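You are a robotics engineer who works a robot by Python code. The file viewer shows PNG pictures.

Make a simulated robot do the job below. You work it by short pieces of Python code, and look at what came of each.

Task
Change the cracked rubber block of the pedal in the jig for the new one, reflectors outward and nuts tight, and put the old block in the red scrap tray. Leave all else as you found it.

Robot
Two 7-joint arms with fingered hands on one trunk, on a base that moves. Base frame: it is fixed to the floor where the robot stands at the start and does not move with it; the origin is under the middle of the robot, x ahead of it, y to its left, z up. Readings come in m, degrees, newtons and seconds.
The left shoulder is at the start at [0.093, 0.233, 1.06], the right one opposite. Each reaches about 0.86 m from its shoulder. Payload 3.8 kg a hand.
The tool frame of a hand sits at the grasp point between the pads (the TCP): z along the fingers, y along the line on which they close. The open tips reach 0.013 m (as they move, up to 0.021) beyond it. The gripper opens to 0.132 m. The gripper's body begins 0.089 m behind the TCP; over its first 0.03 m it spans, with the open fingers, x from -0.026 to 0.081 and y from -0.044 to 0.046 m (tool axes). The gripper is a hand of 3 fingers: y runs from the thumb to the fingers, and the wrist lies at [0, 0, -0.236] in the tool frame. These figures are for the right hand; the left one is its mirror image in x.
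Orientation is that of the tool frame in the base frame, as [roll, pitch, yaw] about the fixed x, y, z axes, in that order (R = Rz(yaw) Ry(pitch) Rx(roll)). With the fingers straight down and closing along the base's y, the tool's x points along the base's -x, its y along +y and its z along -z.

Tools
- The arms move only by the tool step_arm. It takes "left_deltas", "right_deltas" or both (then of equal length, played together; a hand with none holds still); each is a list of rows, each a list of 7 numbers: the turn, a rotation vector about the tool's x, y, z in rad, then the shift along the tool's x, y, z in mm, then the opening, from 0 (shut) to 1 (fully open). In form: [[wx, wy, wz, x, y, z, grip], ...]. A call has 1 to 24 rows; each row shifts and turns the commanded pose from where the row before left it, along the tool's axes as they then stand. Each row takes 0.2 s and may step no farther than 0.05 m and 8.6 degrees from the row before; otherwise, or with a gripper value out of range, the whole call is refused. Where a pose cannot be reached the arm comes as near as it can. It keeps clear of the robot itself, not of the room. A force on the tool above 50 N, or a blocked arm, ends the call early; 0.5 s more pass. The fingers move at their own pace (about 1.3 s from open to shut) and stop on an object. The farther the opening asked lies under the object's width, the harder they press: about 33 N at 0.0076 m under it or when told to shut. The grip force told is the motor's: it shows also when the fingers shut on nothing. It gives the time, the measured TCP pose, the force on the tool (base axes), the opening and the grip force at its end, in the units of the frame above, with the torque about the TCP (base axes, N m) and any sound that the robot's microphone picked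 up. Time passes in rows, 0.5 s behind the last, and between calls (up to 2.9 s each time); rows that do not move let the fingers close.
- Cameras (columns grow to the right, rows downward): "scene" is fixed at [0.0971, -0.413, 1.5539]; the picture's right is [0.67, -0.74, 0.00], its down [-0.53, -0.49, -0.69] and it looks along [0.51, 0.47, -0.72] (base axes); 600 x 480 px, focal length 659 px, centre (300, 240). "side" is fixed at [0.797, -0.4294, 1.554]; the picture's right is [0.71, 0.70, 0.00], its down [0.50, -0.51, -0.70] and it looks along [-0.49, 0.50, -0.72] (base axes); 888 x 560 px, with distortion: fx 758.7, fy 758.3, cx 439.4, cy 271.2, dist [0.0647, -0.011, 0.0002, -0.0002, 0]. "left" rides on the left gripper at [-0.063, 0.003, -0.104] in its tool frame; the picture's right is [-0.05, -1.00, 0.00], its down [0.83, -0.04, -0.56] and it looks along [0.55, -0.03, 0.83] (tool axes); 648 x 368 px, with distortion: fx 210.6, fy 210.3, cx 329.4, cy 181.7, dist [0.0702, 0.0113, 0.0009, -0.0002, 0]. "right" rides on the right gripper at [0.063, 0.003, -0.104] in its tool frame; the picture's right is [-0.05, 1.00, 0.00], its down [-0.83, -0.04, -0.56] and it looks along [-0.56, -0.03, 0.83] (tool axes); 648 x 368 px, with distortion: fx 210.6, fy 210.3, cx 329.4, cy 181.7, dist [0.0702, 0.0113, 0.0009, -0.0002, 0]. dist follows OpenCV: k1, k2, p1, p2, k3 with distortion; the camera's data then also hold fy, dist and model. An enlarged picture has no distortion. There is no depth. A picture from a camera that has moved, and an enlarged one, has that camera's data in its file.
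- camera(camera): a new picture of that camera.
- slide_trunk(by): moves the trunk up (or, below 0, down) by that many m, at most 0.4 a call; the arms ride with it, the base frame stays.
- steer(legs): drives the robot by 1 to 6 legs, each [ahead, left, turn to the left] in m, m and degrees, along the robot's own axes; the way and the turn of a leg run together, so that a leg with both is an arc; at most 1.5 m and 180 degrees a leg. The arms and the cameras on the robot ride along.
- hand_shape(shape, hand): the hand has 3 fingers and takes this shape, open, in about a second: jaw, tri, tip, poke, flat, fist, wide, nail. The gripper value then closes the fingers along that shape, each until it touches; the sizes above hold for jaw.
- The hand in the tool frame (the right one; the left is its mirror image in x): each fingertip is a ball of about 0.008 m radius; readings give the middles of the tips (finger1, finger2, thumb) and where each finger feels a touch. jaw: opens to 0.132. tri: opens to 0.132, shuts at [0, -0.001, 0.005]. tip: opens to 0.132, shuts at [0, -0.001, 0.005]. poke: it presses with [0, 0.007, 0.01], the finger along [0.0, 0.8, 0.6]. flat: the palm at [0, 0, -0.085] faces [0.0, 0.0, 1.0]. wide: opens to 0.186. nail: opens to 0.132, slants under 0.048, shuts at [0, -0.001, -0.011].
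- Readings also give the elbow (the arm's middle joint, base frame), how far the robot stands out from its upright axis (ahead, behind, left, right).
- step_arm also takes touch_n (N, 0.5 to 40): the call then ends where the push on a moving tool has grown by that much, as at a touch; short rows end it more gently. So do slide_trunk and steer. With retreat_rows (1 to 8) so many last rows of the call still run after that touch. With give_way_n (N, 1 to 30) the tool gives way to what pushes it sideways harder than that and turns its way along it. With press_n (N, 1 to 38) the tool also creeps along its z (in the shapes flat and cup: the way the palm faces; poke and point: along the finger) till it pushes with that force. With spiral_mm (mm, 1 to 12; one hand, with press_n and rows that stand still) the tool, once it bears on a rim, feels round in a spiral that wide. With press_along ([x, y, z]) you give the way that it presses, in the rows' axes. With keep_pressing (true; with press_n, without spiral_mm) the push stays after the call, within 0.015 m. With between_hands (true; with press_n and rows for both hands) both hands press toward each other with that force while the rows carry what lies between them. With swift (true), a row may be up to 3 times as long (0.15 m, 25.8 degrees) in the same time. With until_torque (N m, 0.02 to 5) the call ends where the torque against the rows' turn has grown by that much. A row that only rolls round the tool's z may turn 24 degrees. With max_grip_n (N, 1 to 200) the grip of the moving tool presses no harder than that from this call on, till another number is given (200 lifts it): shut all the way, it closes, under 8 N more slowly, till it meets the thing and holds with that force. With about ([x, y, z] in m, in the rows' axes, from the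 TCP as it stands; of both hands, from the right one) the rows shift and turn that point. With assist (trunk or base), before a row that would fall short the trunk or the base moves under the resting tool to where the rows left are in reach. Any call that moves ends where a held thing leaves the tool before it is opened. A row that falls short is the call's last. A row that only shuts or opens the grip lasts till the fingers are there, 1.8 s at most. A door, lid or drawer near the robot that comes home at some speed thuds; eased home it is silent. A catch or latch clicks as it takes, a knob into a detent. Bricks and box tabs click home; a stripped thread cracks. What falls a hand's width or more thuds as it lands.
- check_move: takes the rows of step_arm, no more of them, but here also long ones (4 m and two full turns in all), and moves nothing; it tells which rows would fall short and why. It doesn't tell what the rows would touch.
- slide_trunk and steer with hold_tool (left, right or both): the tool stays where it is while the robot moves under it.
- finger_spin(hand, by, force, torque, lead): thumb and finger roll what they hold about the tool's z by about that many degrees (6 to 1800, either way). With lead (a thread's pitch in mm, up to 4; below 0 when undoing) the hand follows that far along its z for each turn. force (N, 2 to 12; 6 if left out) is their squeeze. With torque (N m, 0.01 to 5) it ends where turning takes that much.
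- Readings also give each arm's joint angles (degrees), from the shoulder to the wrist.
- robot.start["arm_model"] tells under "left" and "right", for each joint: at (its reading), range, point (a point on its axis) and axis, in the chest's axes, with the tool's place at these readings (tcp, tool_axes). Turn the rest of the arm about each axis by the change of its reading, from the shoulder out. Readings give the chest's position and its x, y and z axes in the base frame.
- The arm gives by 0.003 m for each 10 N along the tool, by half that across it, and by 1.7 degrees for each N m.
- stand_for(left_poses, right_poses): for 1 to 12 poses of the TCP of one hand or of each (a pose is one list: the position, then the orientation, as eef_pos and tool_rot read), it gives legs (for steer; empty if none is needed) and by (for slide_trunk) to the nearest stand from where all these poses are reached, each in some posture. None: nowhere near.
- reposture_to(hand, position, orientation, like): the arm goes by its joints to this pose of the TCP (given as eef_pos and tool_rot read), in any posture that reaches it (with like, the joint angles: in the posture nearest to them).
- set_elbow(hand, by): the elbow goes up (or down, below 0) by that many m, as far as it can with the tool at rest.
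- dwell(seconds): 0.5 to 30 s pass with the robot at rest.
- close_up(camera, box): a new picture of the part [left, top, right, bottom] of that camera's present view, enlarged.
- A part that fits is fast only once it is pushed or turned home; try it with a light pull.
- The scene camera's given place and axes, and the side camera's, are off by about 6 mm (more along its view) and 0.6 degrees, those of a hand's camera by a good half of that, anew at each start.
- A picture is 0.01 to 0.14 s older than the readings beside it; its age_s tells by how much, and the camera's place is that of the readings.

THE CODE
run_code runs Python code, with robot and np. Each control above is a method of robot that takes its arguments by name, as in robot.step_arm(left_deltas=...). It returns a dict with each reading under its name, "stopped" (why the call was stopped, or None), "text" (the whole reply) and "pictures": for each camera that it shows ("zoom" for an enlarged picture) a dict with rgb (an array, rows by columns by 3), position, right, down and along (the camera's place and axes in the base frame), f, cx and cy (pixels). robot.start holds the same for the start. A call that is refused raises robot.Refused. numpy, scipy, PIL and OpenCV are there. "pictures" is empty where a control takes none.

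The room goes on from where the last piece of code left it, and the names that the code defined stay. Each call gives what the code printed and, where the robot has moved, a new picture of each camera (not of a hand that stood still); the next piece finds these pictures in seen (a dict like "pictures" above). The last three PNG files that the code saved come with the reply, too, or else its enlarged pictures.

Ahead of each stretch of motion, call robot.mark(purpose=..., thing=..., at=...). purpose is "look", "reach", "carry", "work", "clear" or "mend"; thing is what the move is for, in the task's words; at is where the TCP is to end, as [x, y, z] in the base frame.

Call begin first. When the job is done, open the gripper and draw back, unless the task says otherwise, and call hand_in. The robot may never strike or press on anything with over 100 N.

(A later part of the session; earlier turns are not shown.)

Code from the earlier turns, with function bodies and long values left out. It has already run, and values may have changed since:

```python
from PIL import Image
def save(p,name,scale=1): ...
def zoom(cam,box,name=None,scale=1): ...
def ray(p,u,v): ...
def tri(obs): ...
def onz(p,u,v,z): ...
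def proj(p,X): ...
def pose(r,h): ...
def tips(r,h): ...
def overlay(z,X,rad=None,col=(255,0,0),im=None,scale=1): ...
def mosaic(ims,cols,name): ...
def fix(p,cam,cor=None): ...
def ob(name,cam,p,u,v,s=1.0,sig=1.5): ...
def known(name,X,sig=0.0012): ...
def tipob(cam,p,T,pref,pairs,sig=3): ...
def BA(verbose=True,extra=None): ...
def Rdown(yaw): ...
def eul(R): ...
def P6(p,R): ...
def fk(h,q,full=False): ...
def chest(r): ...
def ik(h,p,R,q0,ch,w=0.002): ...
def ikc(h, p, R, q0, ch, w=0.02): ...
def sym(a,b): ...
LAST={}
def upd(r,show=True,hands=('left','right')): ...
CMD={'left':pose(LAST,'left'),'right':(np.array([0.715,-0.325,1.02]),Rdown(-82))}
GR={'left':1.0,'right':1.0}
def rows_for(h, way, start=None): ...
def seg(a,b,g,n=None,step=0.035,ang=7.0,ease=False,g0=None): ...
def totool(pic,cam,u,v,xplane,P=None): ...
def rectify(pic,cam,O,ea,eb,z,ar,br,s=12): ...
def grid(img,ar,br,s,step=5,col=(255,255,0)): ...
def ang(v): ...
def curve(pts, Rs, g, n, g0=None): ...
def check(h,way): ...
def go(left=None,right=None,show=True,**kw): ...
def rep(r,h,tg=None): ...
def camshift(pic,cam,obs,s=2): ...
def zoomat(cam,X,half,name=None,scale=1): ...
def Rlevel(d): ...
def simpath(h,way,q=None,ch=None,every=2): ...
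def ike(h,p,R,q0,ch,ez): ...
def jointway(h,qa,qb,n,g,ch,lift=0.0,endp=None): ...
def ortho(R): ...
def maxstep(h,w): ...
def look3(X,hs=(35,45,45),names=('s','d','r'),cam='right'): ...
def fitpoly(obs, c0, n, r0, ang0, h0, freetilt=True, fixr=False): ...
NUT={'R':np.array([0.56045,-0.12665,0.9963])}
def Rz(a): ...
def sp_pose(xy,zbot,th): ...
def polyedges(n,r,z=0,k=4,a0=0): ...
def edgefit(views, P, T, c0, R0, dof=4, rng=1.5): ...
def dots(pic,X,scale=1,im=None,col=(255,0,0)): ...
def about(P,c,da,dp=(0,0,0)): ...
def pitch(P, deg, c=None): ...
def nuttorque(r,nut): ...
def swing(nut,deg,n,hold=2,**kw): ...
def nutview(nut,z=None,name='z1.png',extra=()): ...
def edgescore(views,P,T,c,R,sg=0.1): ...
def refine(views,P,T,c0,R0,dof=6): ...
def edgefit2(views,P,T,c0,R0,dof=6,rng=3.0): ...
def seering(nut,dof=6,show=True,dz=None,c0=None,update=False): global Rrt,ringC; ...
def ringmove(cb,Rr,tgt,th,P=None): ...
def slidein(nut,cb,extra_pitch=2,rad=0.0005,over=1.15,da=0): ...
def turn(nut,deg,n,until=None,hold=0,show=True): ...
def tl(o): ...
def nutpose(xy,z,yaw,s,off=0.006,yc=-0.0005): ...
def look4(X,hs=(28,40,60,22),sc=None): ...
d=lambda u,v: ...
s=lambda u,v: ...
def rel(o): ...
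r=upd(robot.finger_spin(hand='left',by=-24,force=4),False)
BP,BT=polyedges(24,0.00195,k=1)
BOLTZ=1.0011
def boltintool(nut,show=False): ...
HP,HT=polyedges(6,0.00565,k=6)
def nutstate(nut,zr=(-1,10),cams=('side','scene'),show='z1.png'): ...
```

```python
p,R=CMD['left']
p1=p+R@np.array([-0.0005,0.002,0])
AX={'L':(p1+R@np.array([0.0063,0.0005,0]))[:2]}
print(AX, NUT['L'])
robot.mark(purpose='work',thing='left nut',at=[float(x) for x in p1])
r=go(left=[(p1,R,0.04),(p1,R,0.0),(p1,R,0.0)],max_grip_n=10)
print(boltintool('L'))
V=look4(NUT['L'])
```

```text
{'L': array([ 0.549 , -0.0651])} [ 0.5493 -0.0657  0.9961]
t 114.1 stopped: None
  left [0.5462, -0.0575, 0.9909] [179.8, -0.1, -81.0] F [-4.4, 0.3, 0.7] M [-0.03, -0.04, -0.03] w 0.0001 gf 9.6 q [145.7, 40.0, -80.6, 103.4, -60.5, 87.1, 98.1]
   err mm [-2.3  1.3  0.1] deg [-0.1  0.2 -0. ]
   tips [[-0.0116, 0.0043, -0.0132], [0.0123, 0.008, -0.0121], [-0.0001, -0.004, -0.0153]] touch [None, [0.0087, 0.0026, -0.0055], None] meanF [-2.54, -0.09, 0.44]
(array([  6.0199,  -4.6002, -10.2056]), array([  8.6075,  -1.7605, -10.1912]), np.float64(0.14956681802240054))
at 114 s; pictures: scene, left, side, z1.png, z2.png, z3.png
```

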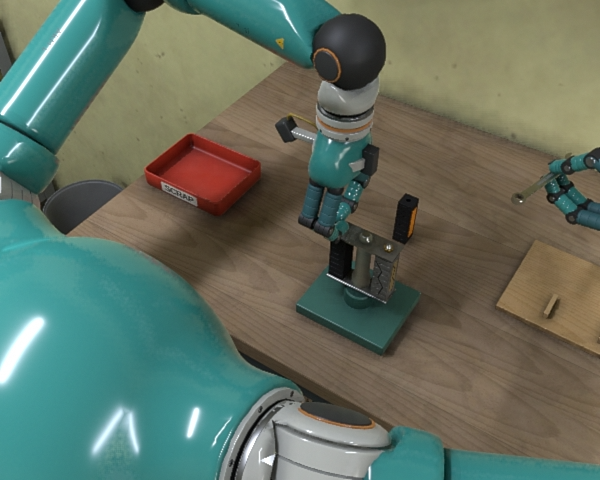

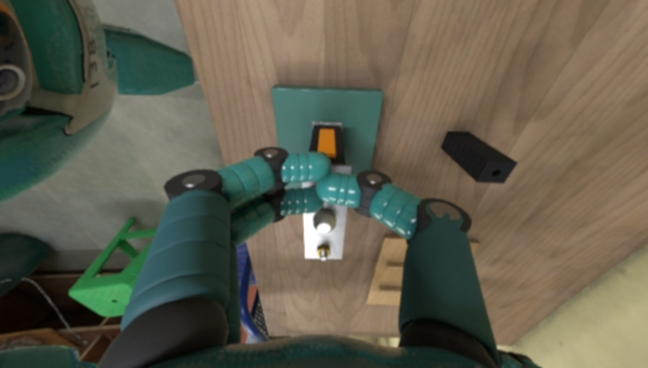

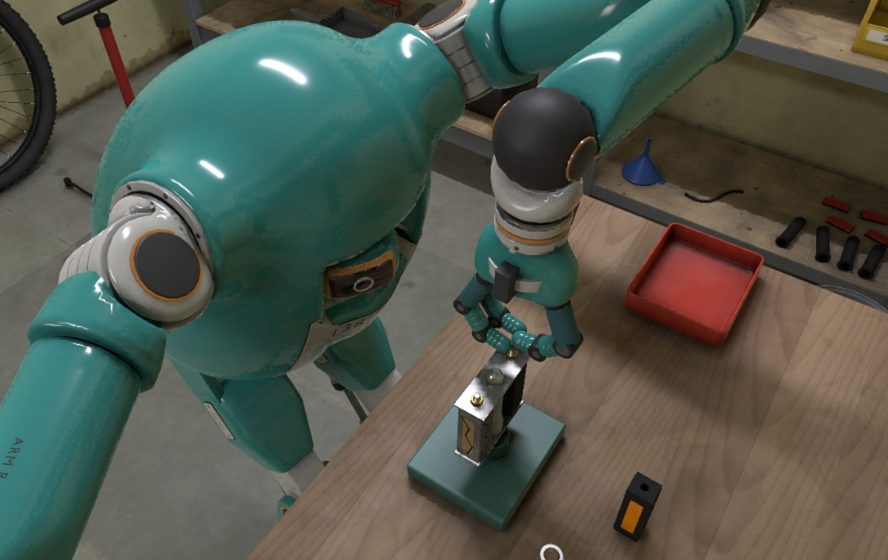

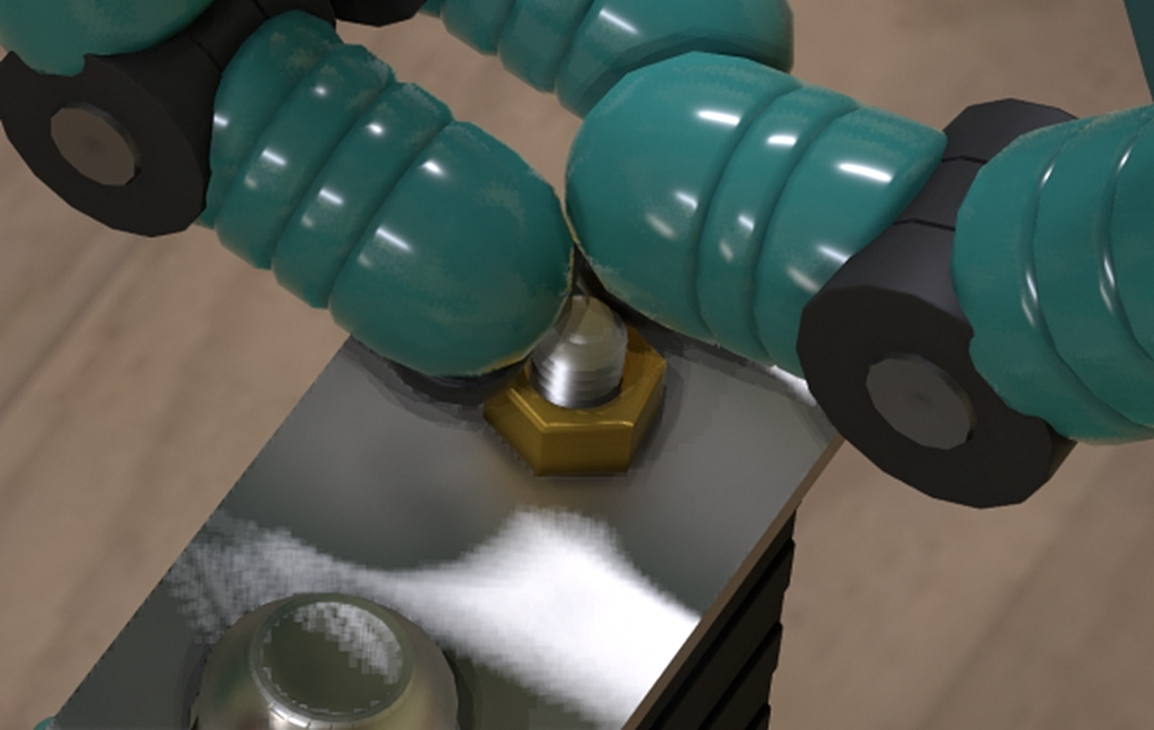

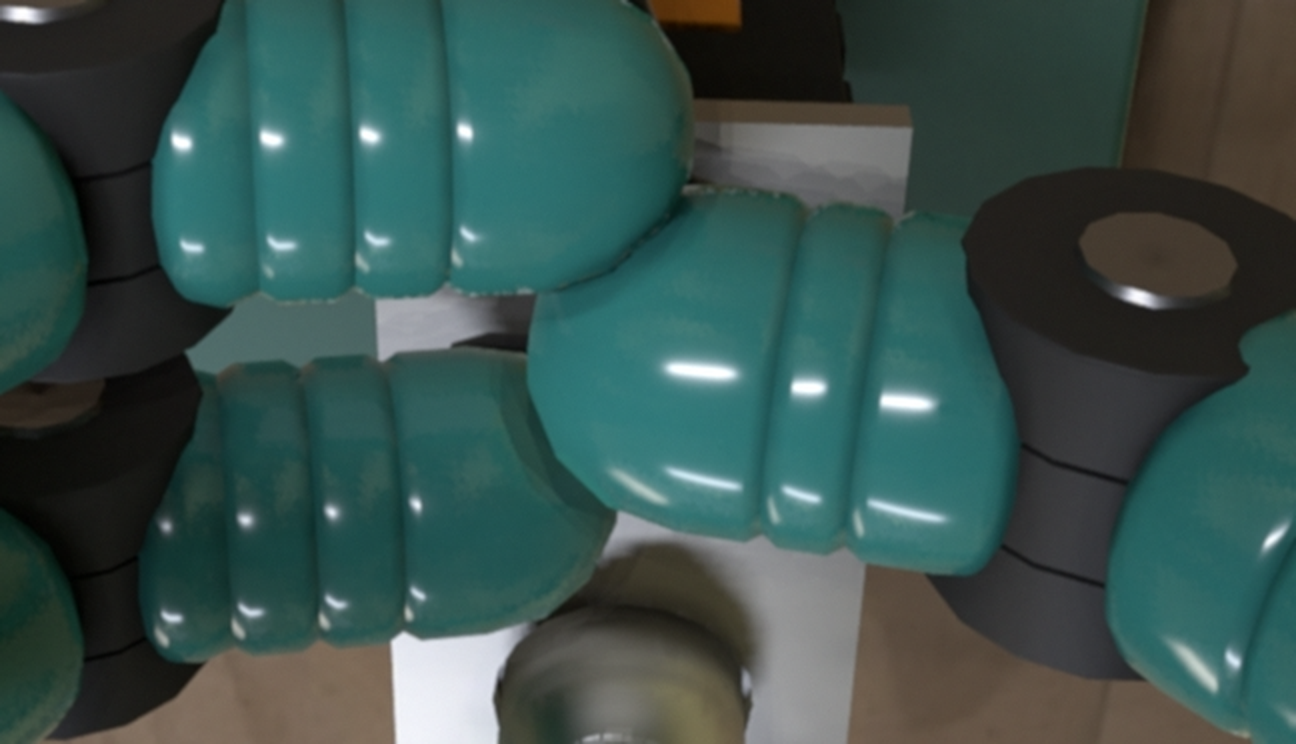

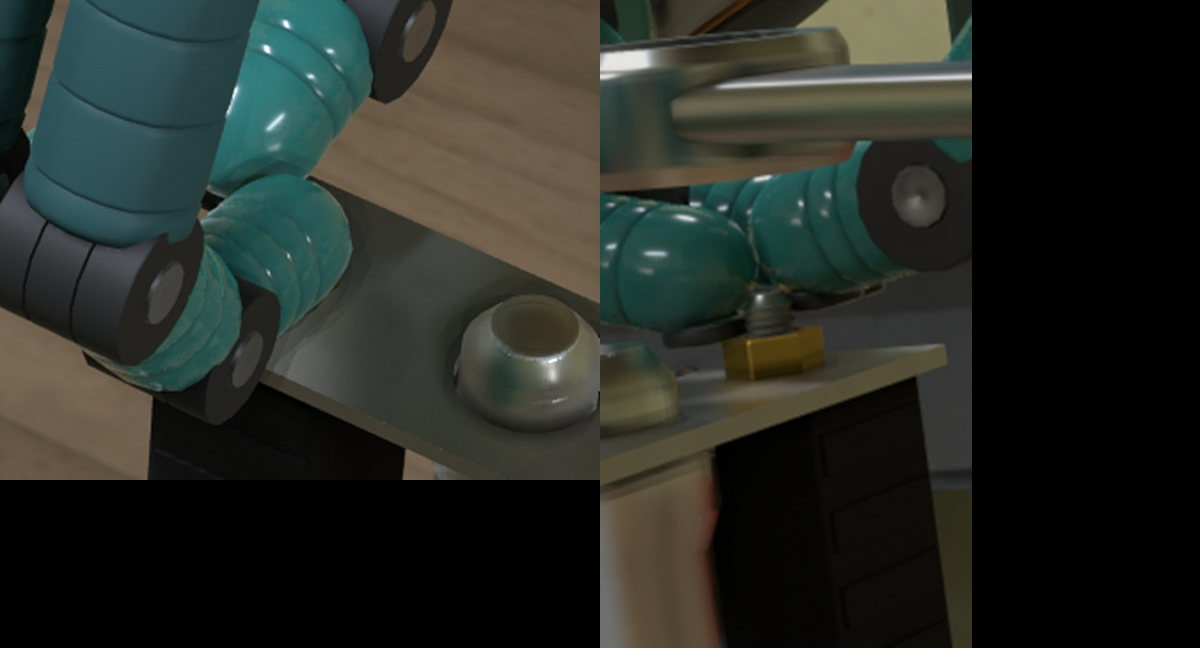

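```python
from PIL import ImageDraw
def balls(V,r,rad=0.008,off=np.zeros(3),sc=1.0,extra=None):
    p,R=pose(r,'left');T=np.array(r['left_fingertips']);out={}
    for k,v in V.items():
        im=Image.fromarray(v['rgb']).resize((int(v['rgb'].shape[1]*sc),int(v['rgb'].shape[0]*sc)),Image.LANCZOS);d=ImageDraw.Draw(im)
        for t in T:
            c=p+R@t+(off if k!='left' else 0);n=c-np.array(v['position']);n/=np.linalg.norm(n);a=np.cross(n,[0.3,0.2,1]);a/=np.linalg.norm(a);b=np.cross(n,a)
            th=np.linspace(0,2*np.pi,48,endpoint=False)
            uv=proj(v,c+rad*(np.outer(np.cos(th),a)+np.outer(np.sin(th),b)))*sc
            for u in uv: d.ellipse([u[0]-1,u[1]-1,u[0]+1,u[1]+1],fill=(255,0,0))
        if extra is not None:
            for u in proj(v,extra)*sc: d.ellipse([u[0]-1,u[1]-1,u[0]+1,u[1]+1],fill=(255,255,0))
        out[k]=im
    return out
B=balls(V,LAST,sc=1.3,extra=NUT['L']+HP@Rz(48).T)
B['side'].save('z1.png');B['left'].save('z2.png');mosaic([B['scene'],B['right'].rotate(-90,expand=True)],2,'z3.png')
```

```text
at 114 s; pictures: z1.png, z2.png, z3.png
```

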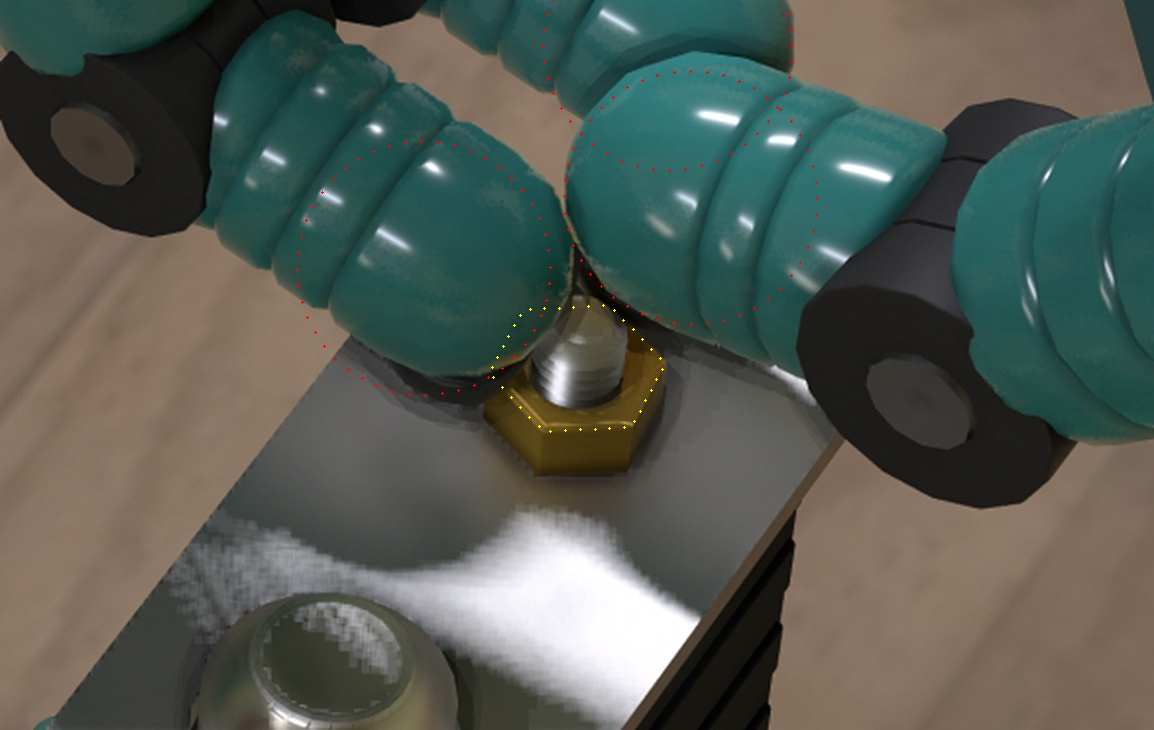

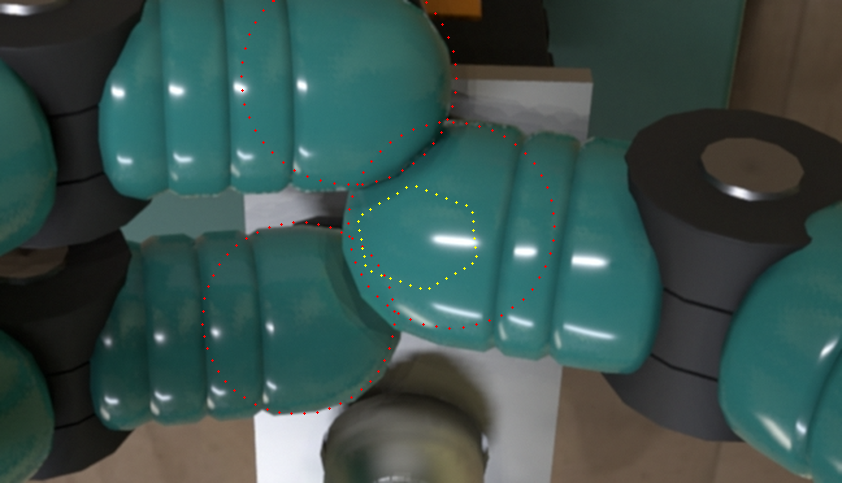

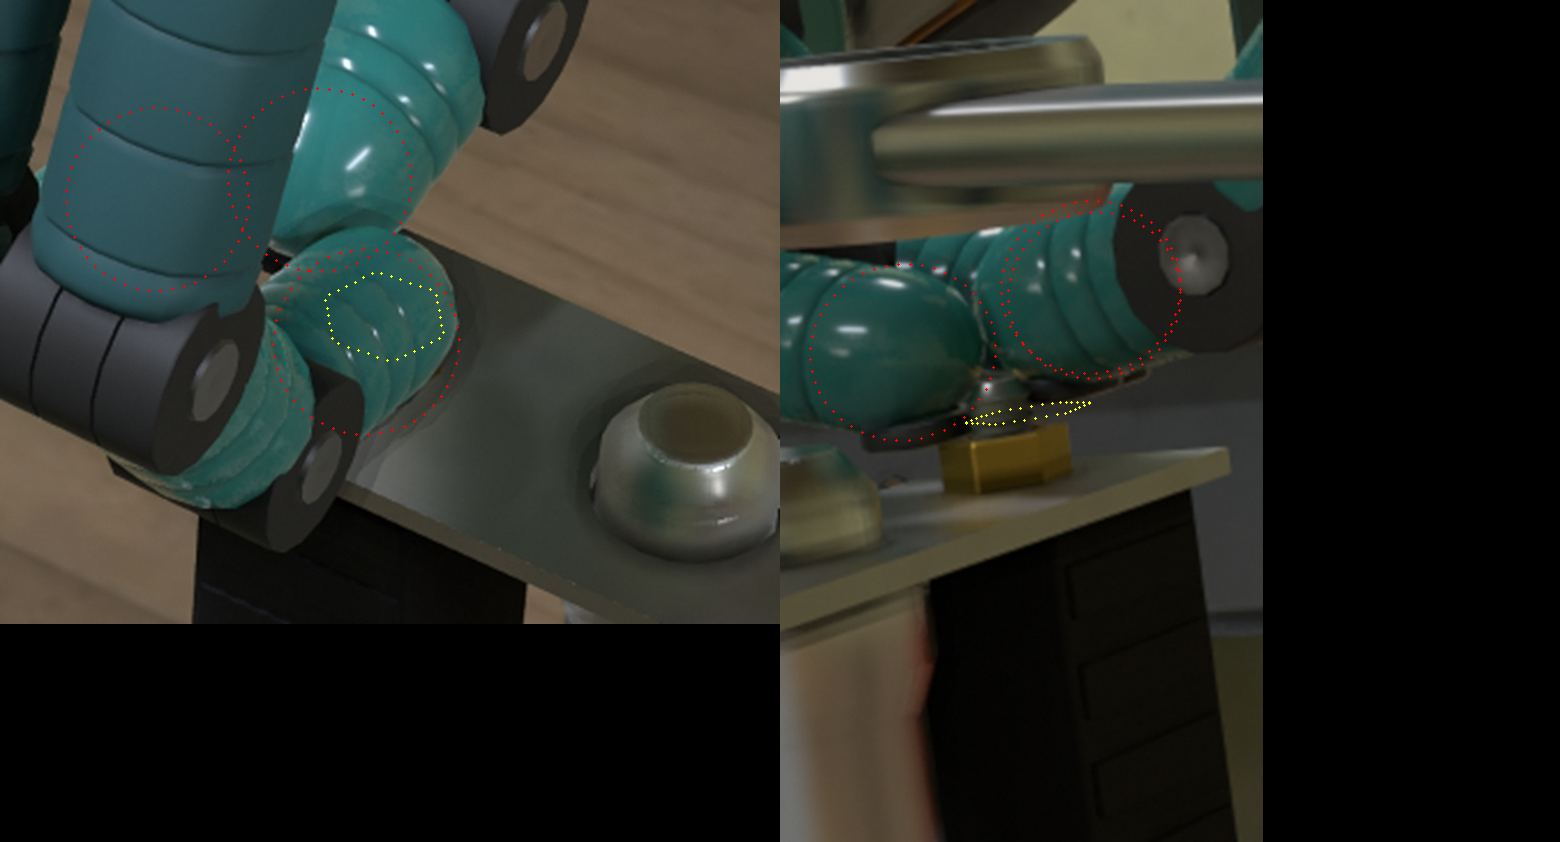

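```python
p,R=CMD['left']
p2=p+R@np.array([0.0013,0,0])
robot.mark(purpose='mend',thing='left nut',at=[float(p2[0]),float(p2[1]),0.9885])
way=[(p,R,0.075),(p2,R,0.075)]
r=go(left=way)
way=[(p2-[0,0,0.0007*i],R,0.075) for i in range(1,7)]
r=go(left=way,touch_n=1.2)
print(CMD['left'][0])
V=look4(NUT['L'])
B=balls(V,LAST,sc=1.3,extra=NUT['L']+HP@Rz(48).T,off=np.array([0.0004,0.0003,0.002]))
B['side'].save('z1.png');mosaic([B['scene'],B['right'].rotate(-90,expand=True)],2,'z3.png')
```

```text
t 115.4 stopped: None
  left [0.5482, -0.0597, 0.9912] [179.8, -0.1, -80.9] F [0.2, -0.6, -0.5] M [0.0, 0.0, 0.02] w 0.0093 gf 0.0 q [145.7, 39.7, -80.7, 103.0, -60.6, 87.1, 98.0]
   err mm [-0.5  0.4  0.4] deg [-0.1  0.2  0.1]
   tips [[-0.0115, 0.0136, -0.0103], [0.0123, 0.0127, -0.0111], [0.0001, -0.0138, -0.0115]] touch None meanF None
t 117.4 stopped: stopped in row 6 (left hand): the force on the tool changed by as much as was asked; the commanded pose now lies on the row's line, as far along as the tool got
  left [0.5479, -0.0583, 0.9881] [179.8, -0.1, -80.9] F [0.7, 0.5, 0.1] M [-0.01, 0.02, -0.02] w 0.0093 gf 0.2 q [145.4, 39.8, -80.9, 103.5, -61.0, 86.7, 98.2]
   err mm [-0.8  1.8  1.5] deg [-0.1  0.2  0.1]
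   tips [[-0.0115, 0.0136, -0.0103], [0.0123, 0.0127, -0.0111], [0.0001, -0.0138, -0.0115]] touch [None, None, [-0.0001, -0.0132, -0.0033]] meanF None
[ 0.5487 -0.0601  0.9881]
at 117 s; pictures: scene, left, side, z2.png, z1.png, z3.png
```

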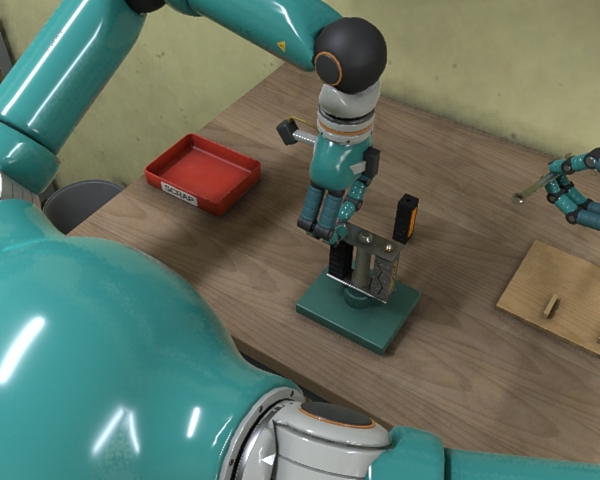

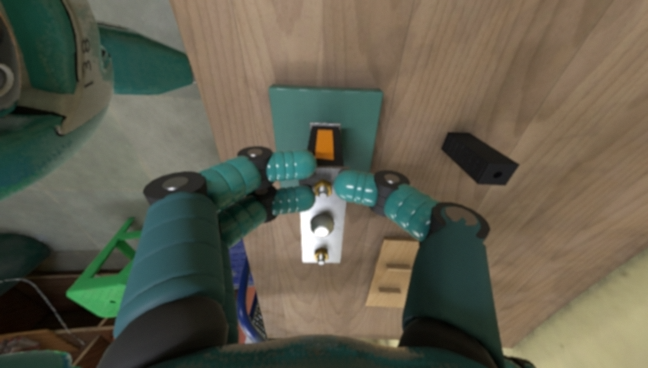

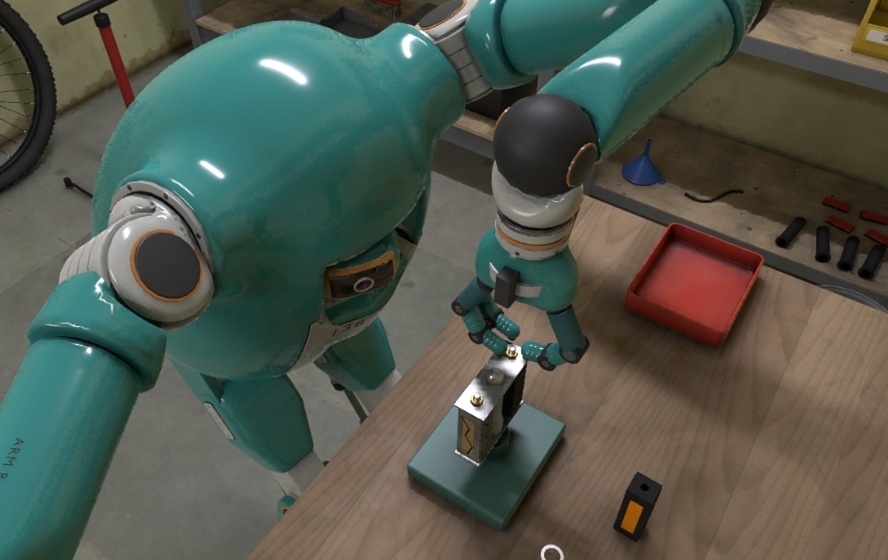

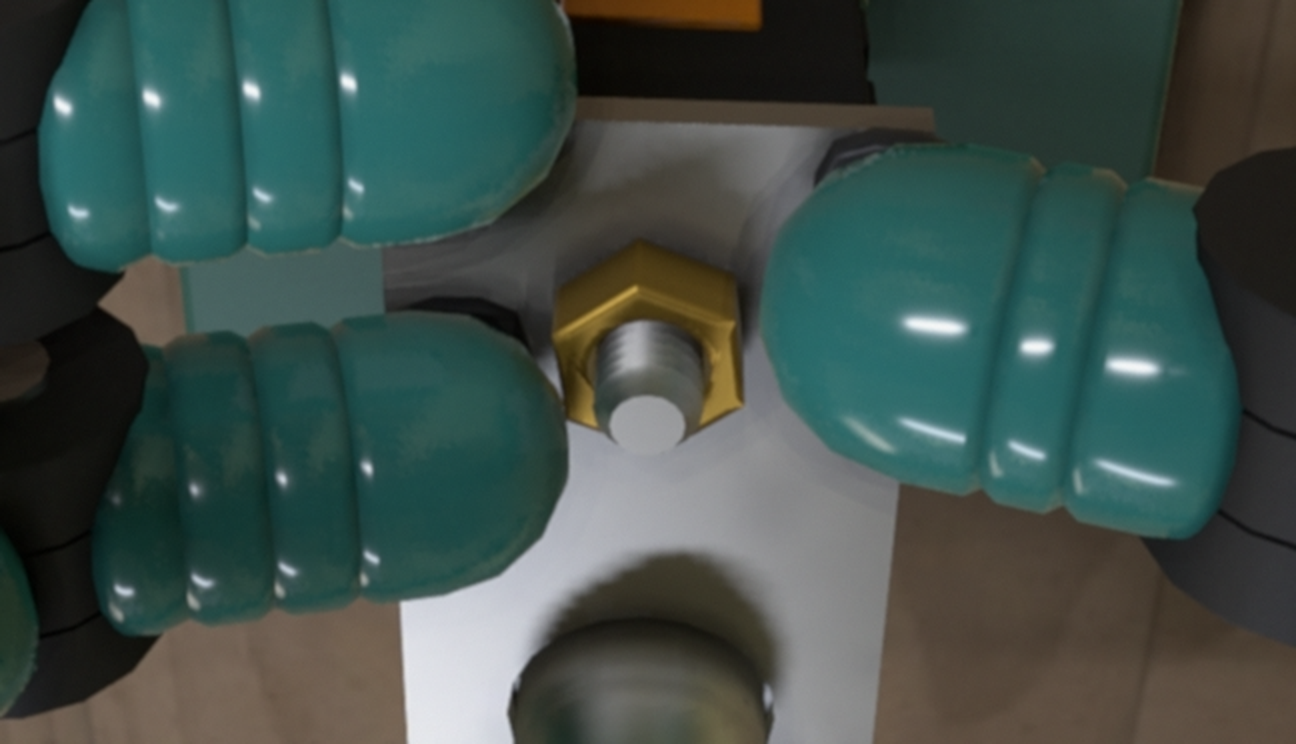

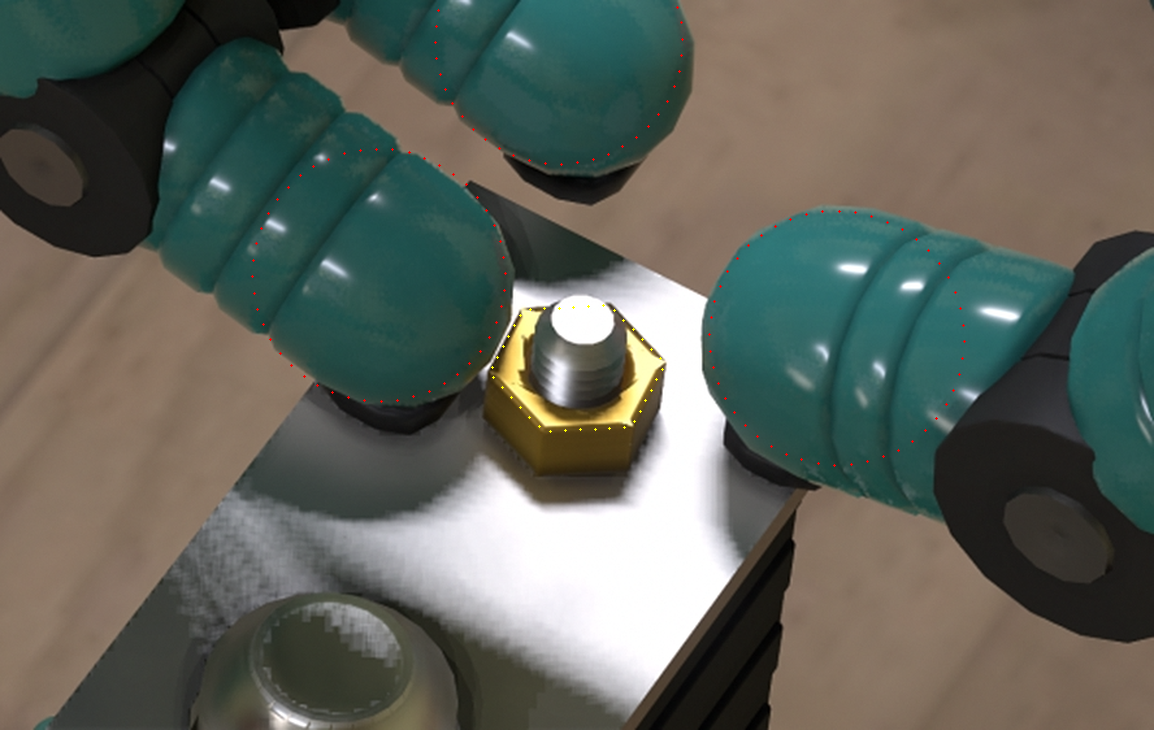

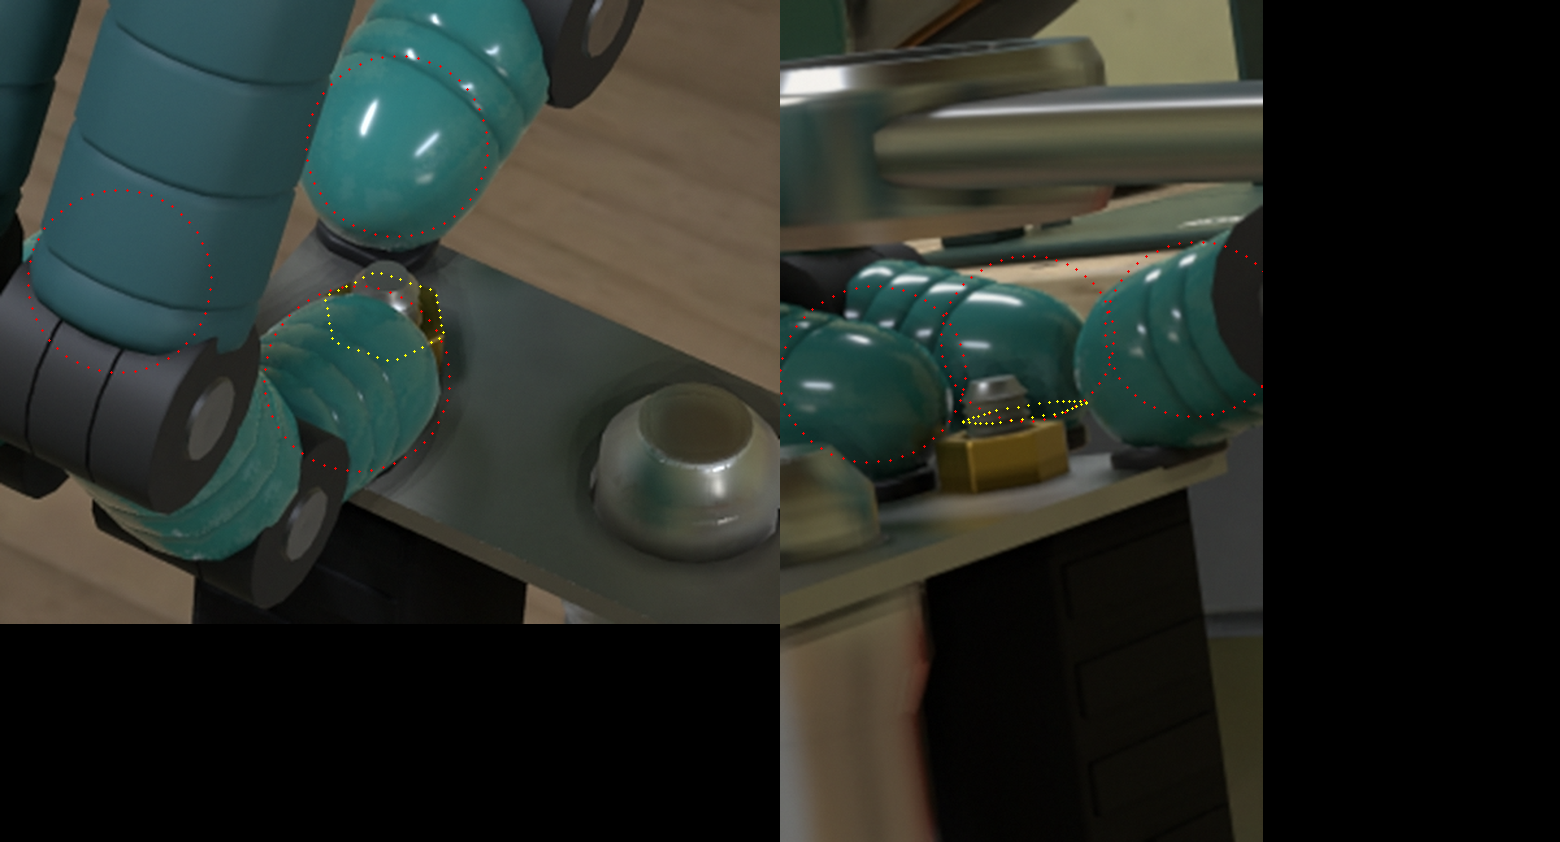

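```python
def bolt_tool(nut,ztcp,show=False,rng=4):
    p,R=pose(LAST,'left');X0=np.array([NUT[nut][0],NUT[nut][1],BOLTZ+(p[2]-ztcp)])
    pic=fix(zoomat('left',X0,30),'left');g=np.arange(-rng,rng+.01,0.2)/1000
    best=max(((edgescore([pic],BP,BT,X0+[a,b,0],np.eye(3),0.1)[0],a,b) for a in g for b in g))
    X=X0+[best[1],best[2],0]
    if show: dots(pic,X+BP,1.5).save('z2.png')
    return R.T@(X-p)*1000,best[0]
print(bolt_tool('L',0.9882,True))
p,R=CMD['left'];print(R.T@(NUT['L']-p)*1000)
```

```text
(array([  7.4223,  -0.6106, -12.8893]), np.float64(0.33927055168032033))
[ 5.6155  0.309  -8.0119]
at 117 s; pictures: z2.png
```

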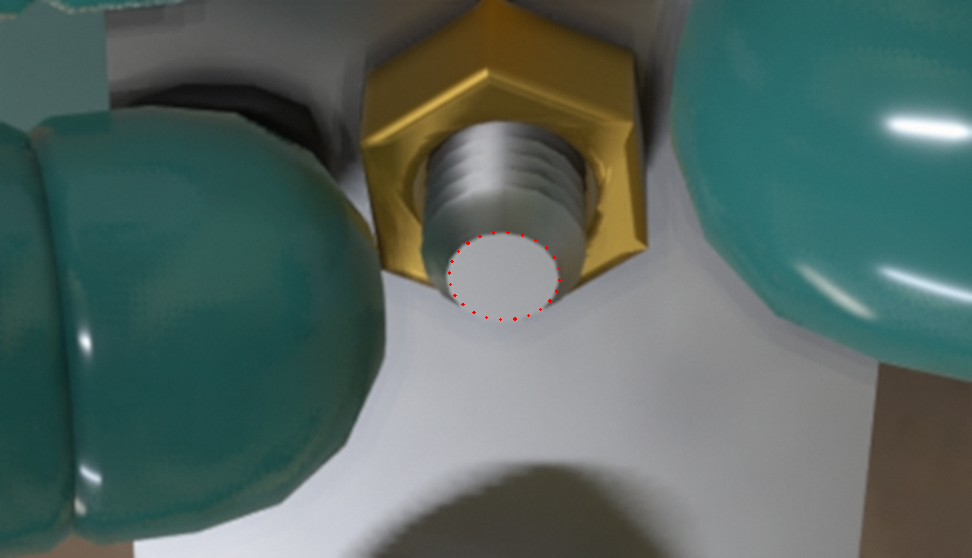

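```python
AX={'L':np.array([0.5499,-0.0669])}
def npz(nut,z,yaw,s=1,off=0.006,yc=0.0): return nutpose(AX[nut],z,yaw,s,off,yc)
def arc(nut,y0,y1,z0,z1,g,s=1,step=8.4,zmid=0.0):
    n=max(1,int(np.ceil(abs(y1-y0)/step)));out=[]
    for i in range(1,n+1):
        t=i/n;out.append(npz(nut,z0+(z1-z0)*t+zmid*min(1,4*min(t,1-t)),y0+(y1-y0)*t,s)+(g,))
    return out
robot.mark(purpose='work',thing='left nut',at=[float(x) for x in npz('L',0.988,250)[0]])
way=arc('L',279,250,0.9884,0.9880,0.075,zmid=0.0006)
way+= [way[-1][:2]+(0.0,)]*2
r=go(left=way,max_grip_n=8)
V=look4(NUT['L'])
```

```text
t 119.5 stopped: None
  left [0.5507, -0.0597, 0.9871] [179.9, -0.2, -110.0] F [0.0, 0.8, 2.8] M [-0.04, 0.03, -0.02] w 0.0038 gf 8.0 q [141.5, 38.6, -76.3, 102.5, -63.8, 90.5, 70.4]
   err mm [-1.3  1.6 -0.9] deg [-0.2  0.2 -0. ]
   tips [[-0.0122, 0.0067, -0.0123], [0.0113, 0.0116, -0.0106], [-0.0002, -0.0106, -0.0114]] touch [None, [0.0084, 0.0091, -0.0038], [0.0058, -0.0061, -0.004]] meanF [-0.3, 0.82, 3.38]
at 119 s; pictures: scene, left, side, z1.png, z2.png, z3.png
```

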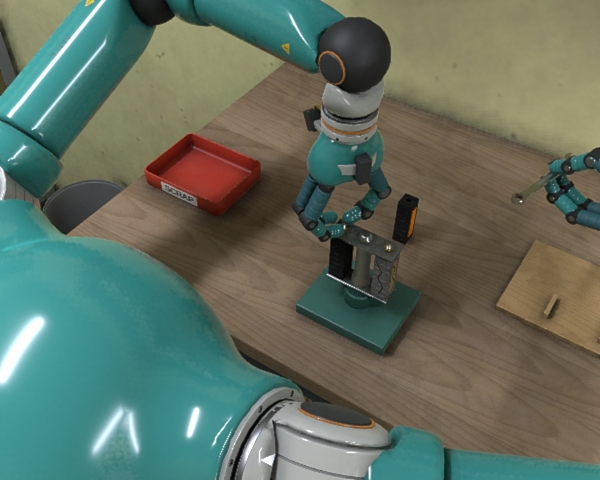

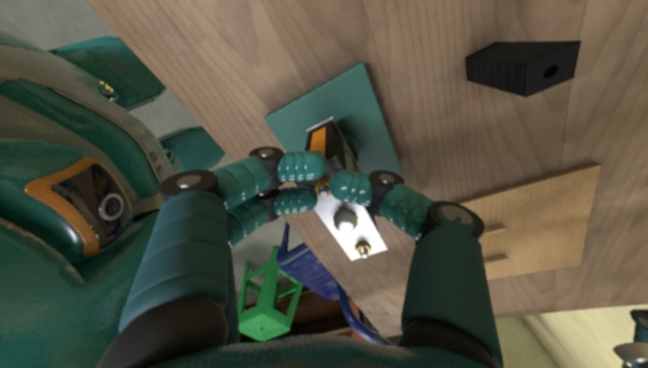

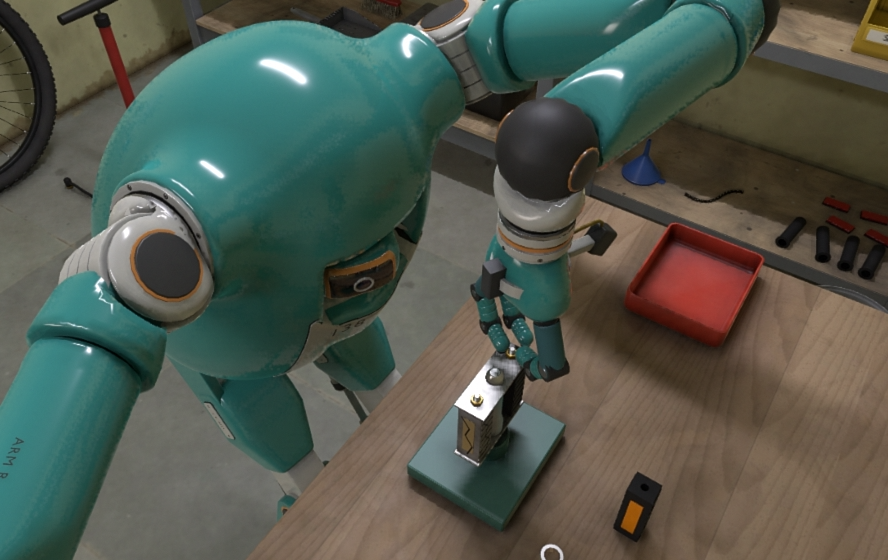

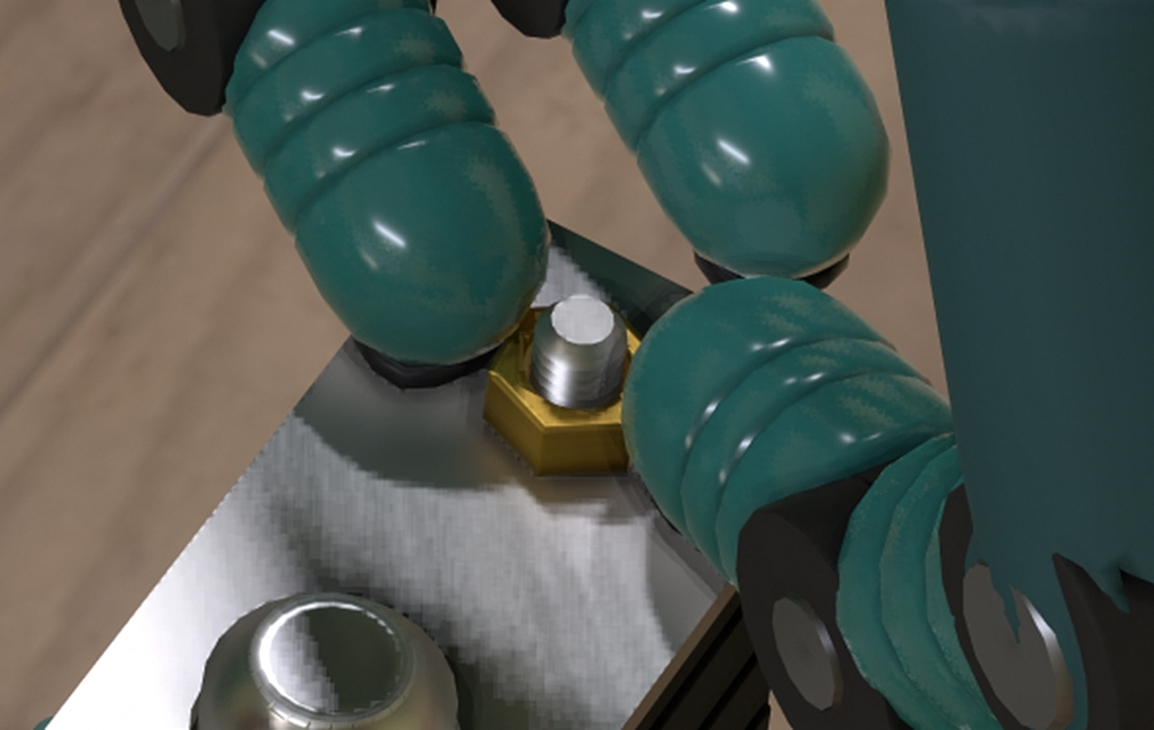

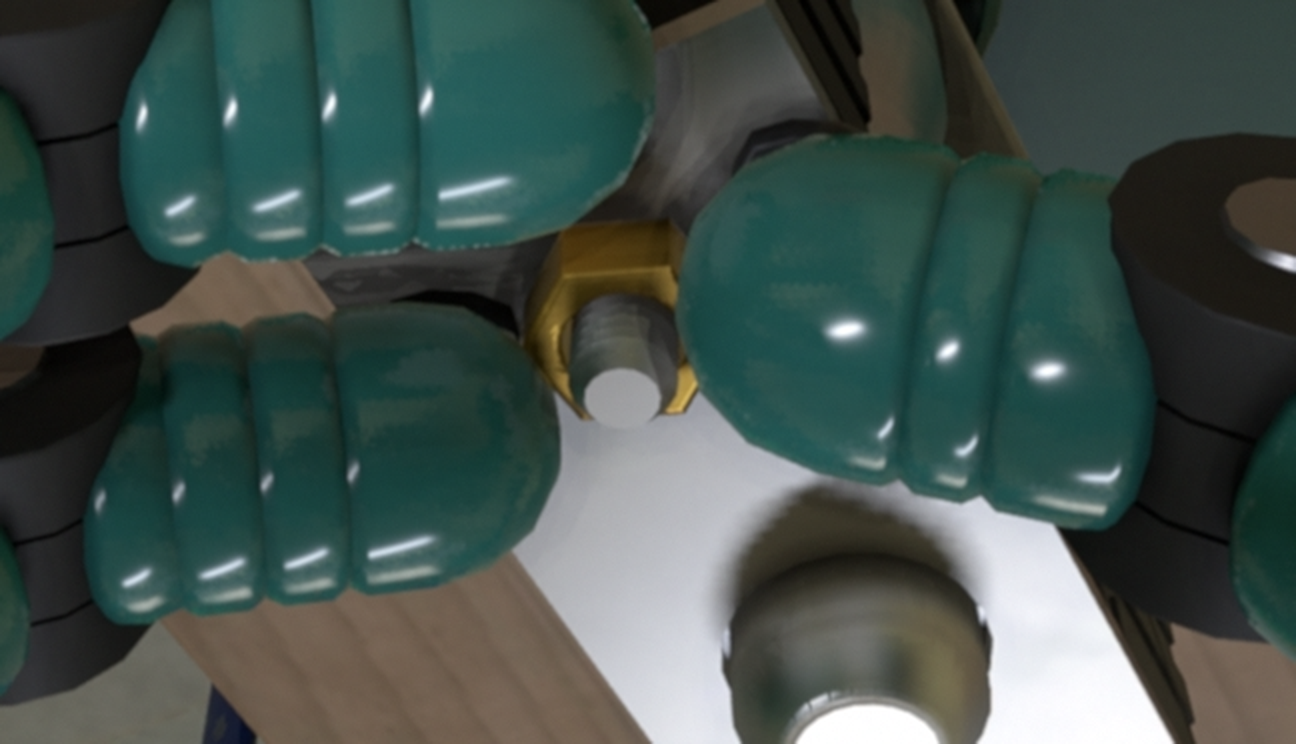

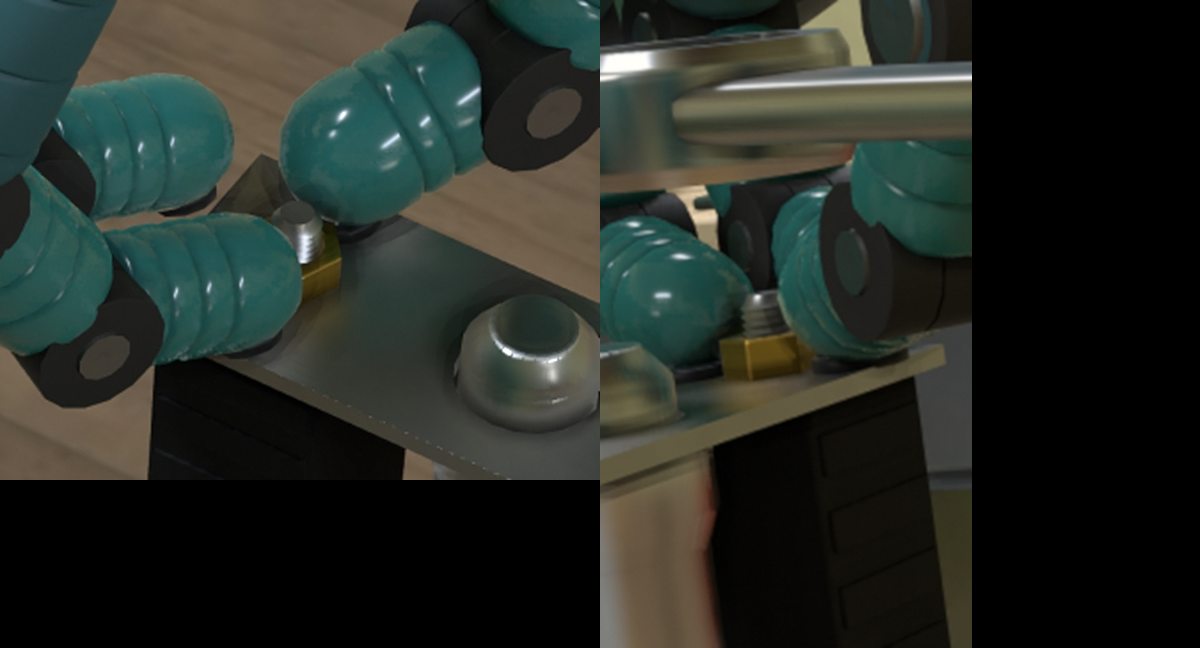

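```python
way=arc('L',250,329,0.9886,0.9890,0.0)
r=go(left=way)
V=look4(NUT['L'])
print(bolt_tool('L',0.9888))
nutstate('L',zr=(-0.5,2),show=None)
```

```text
t 122.0 stopped: None
  left [0.5442, -0.0617, 0.9889] [-179.8, -0.1, -30.8] F [-1.4, 1.3, 0.9] M [0.0, 0.04, -0.04] w 0.0012 gf 7.2 q [151.6, 39.5, -88.1, 103.6, -56.4, 81.4, 145.9]
   err mm [-0.6  2.1 -0.1] deg [ 0.1 -0.2  0.2]
   tips [[-0.0124, 0.0041, -0.013], [0.0123, 0.0105, -0.0093], [0.0009, -0.0103, -0.0114]] touch [None, [0.0072, 0.004, -0.005], [0.0038, -0.004, -0.0046]] meanF None
(array([  2.4167,   1.7924, -12.3021]), np.float64(0.2432365449620022))
nut L rise mm 0.75 corner angle 25.0 score 0.45
at 122 s; pictures: scene, left, side, z1.png, z2.png, z3.png
```

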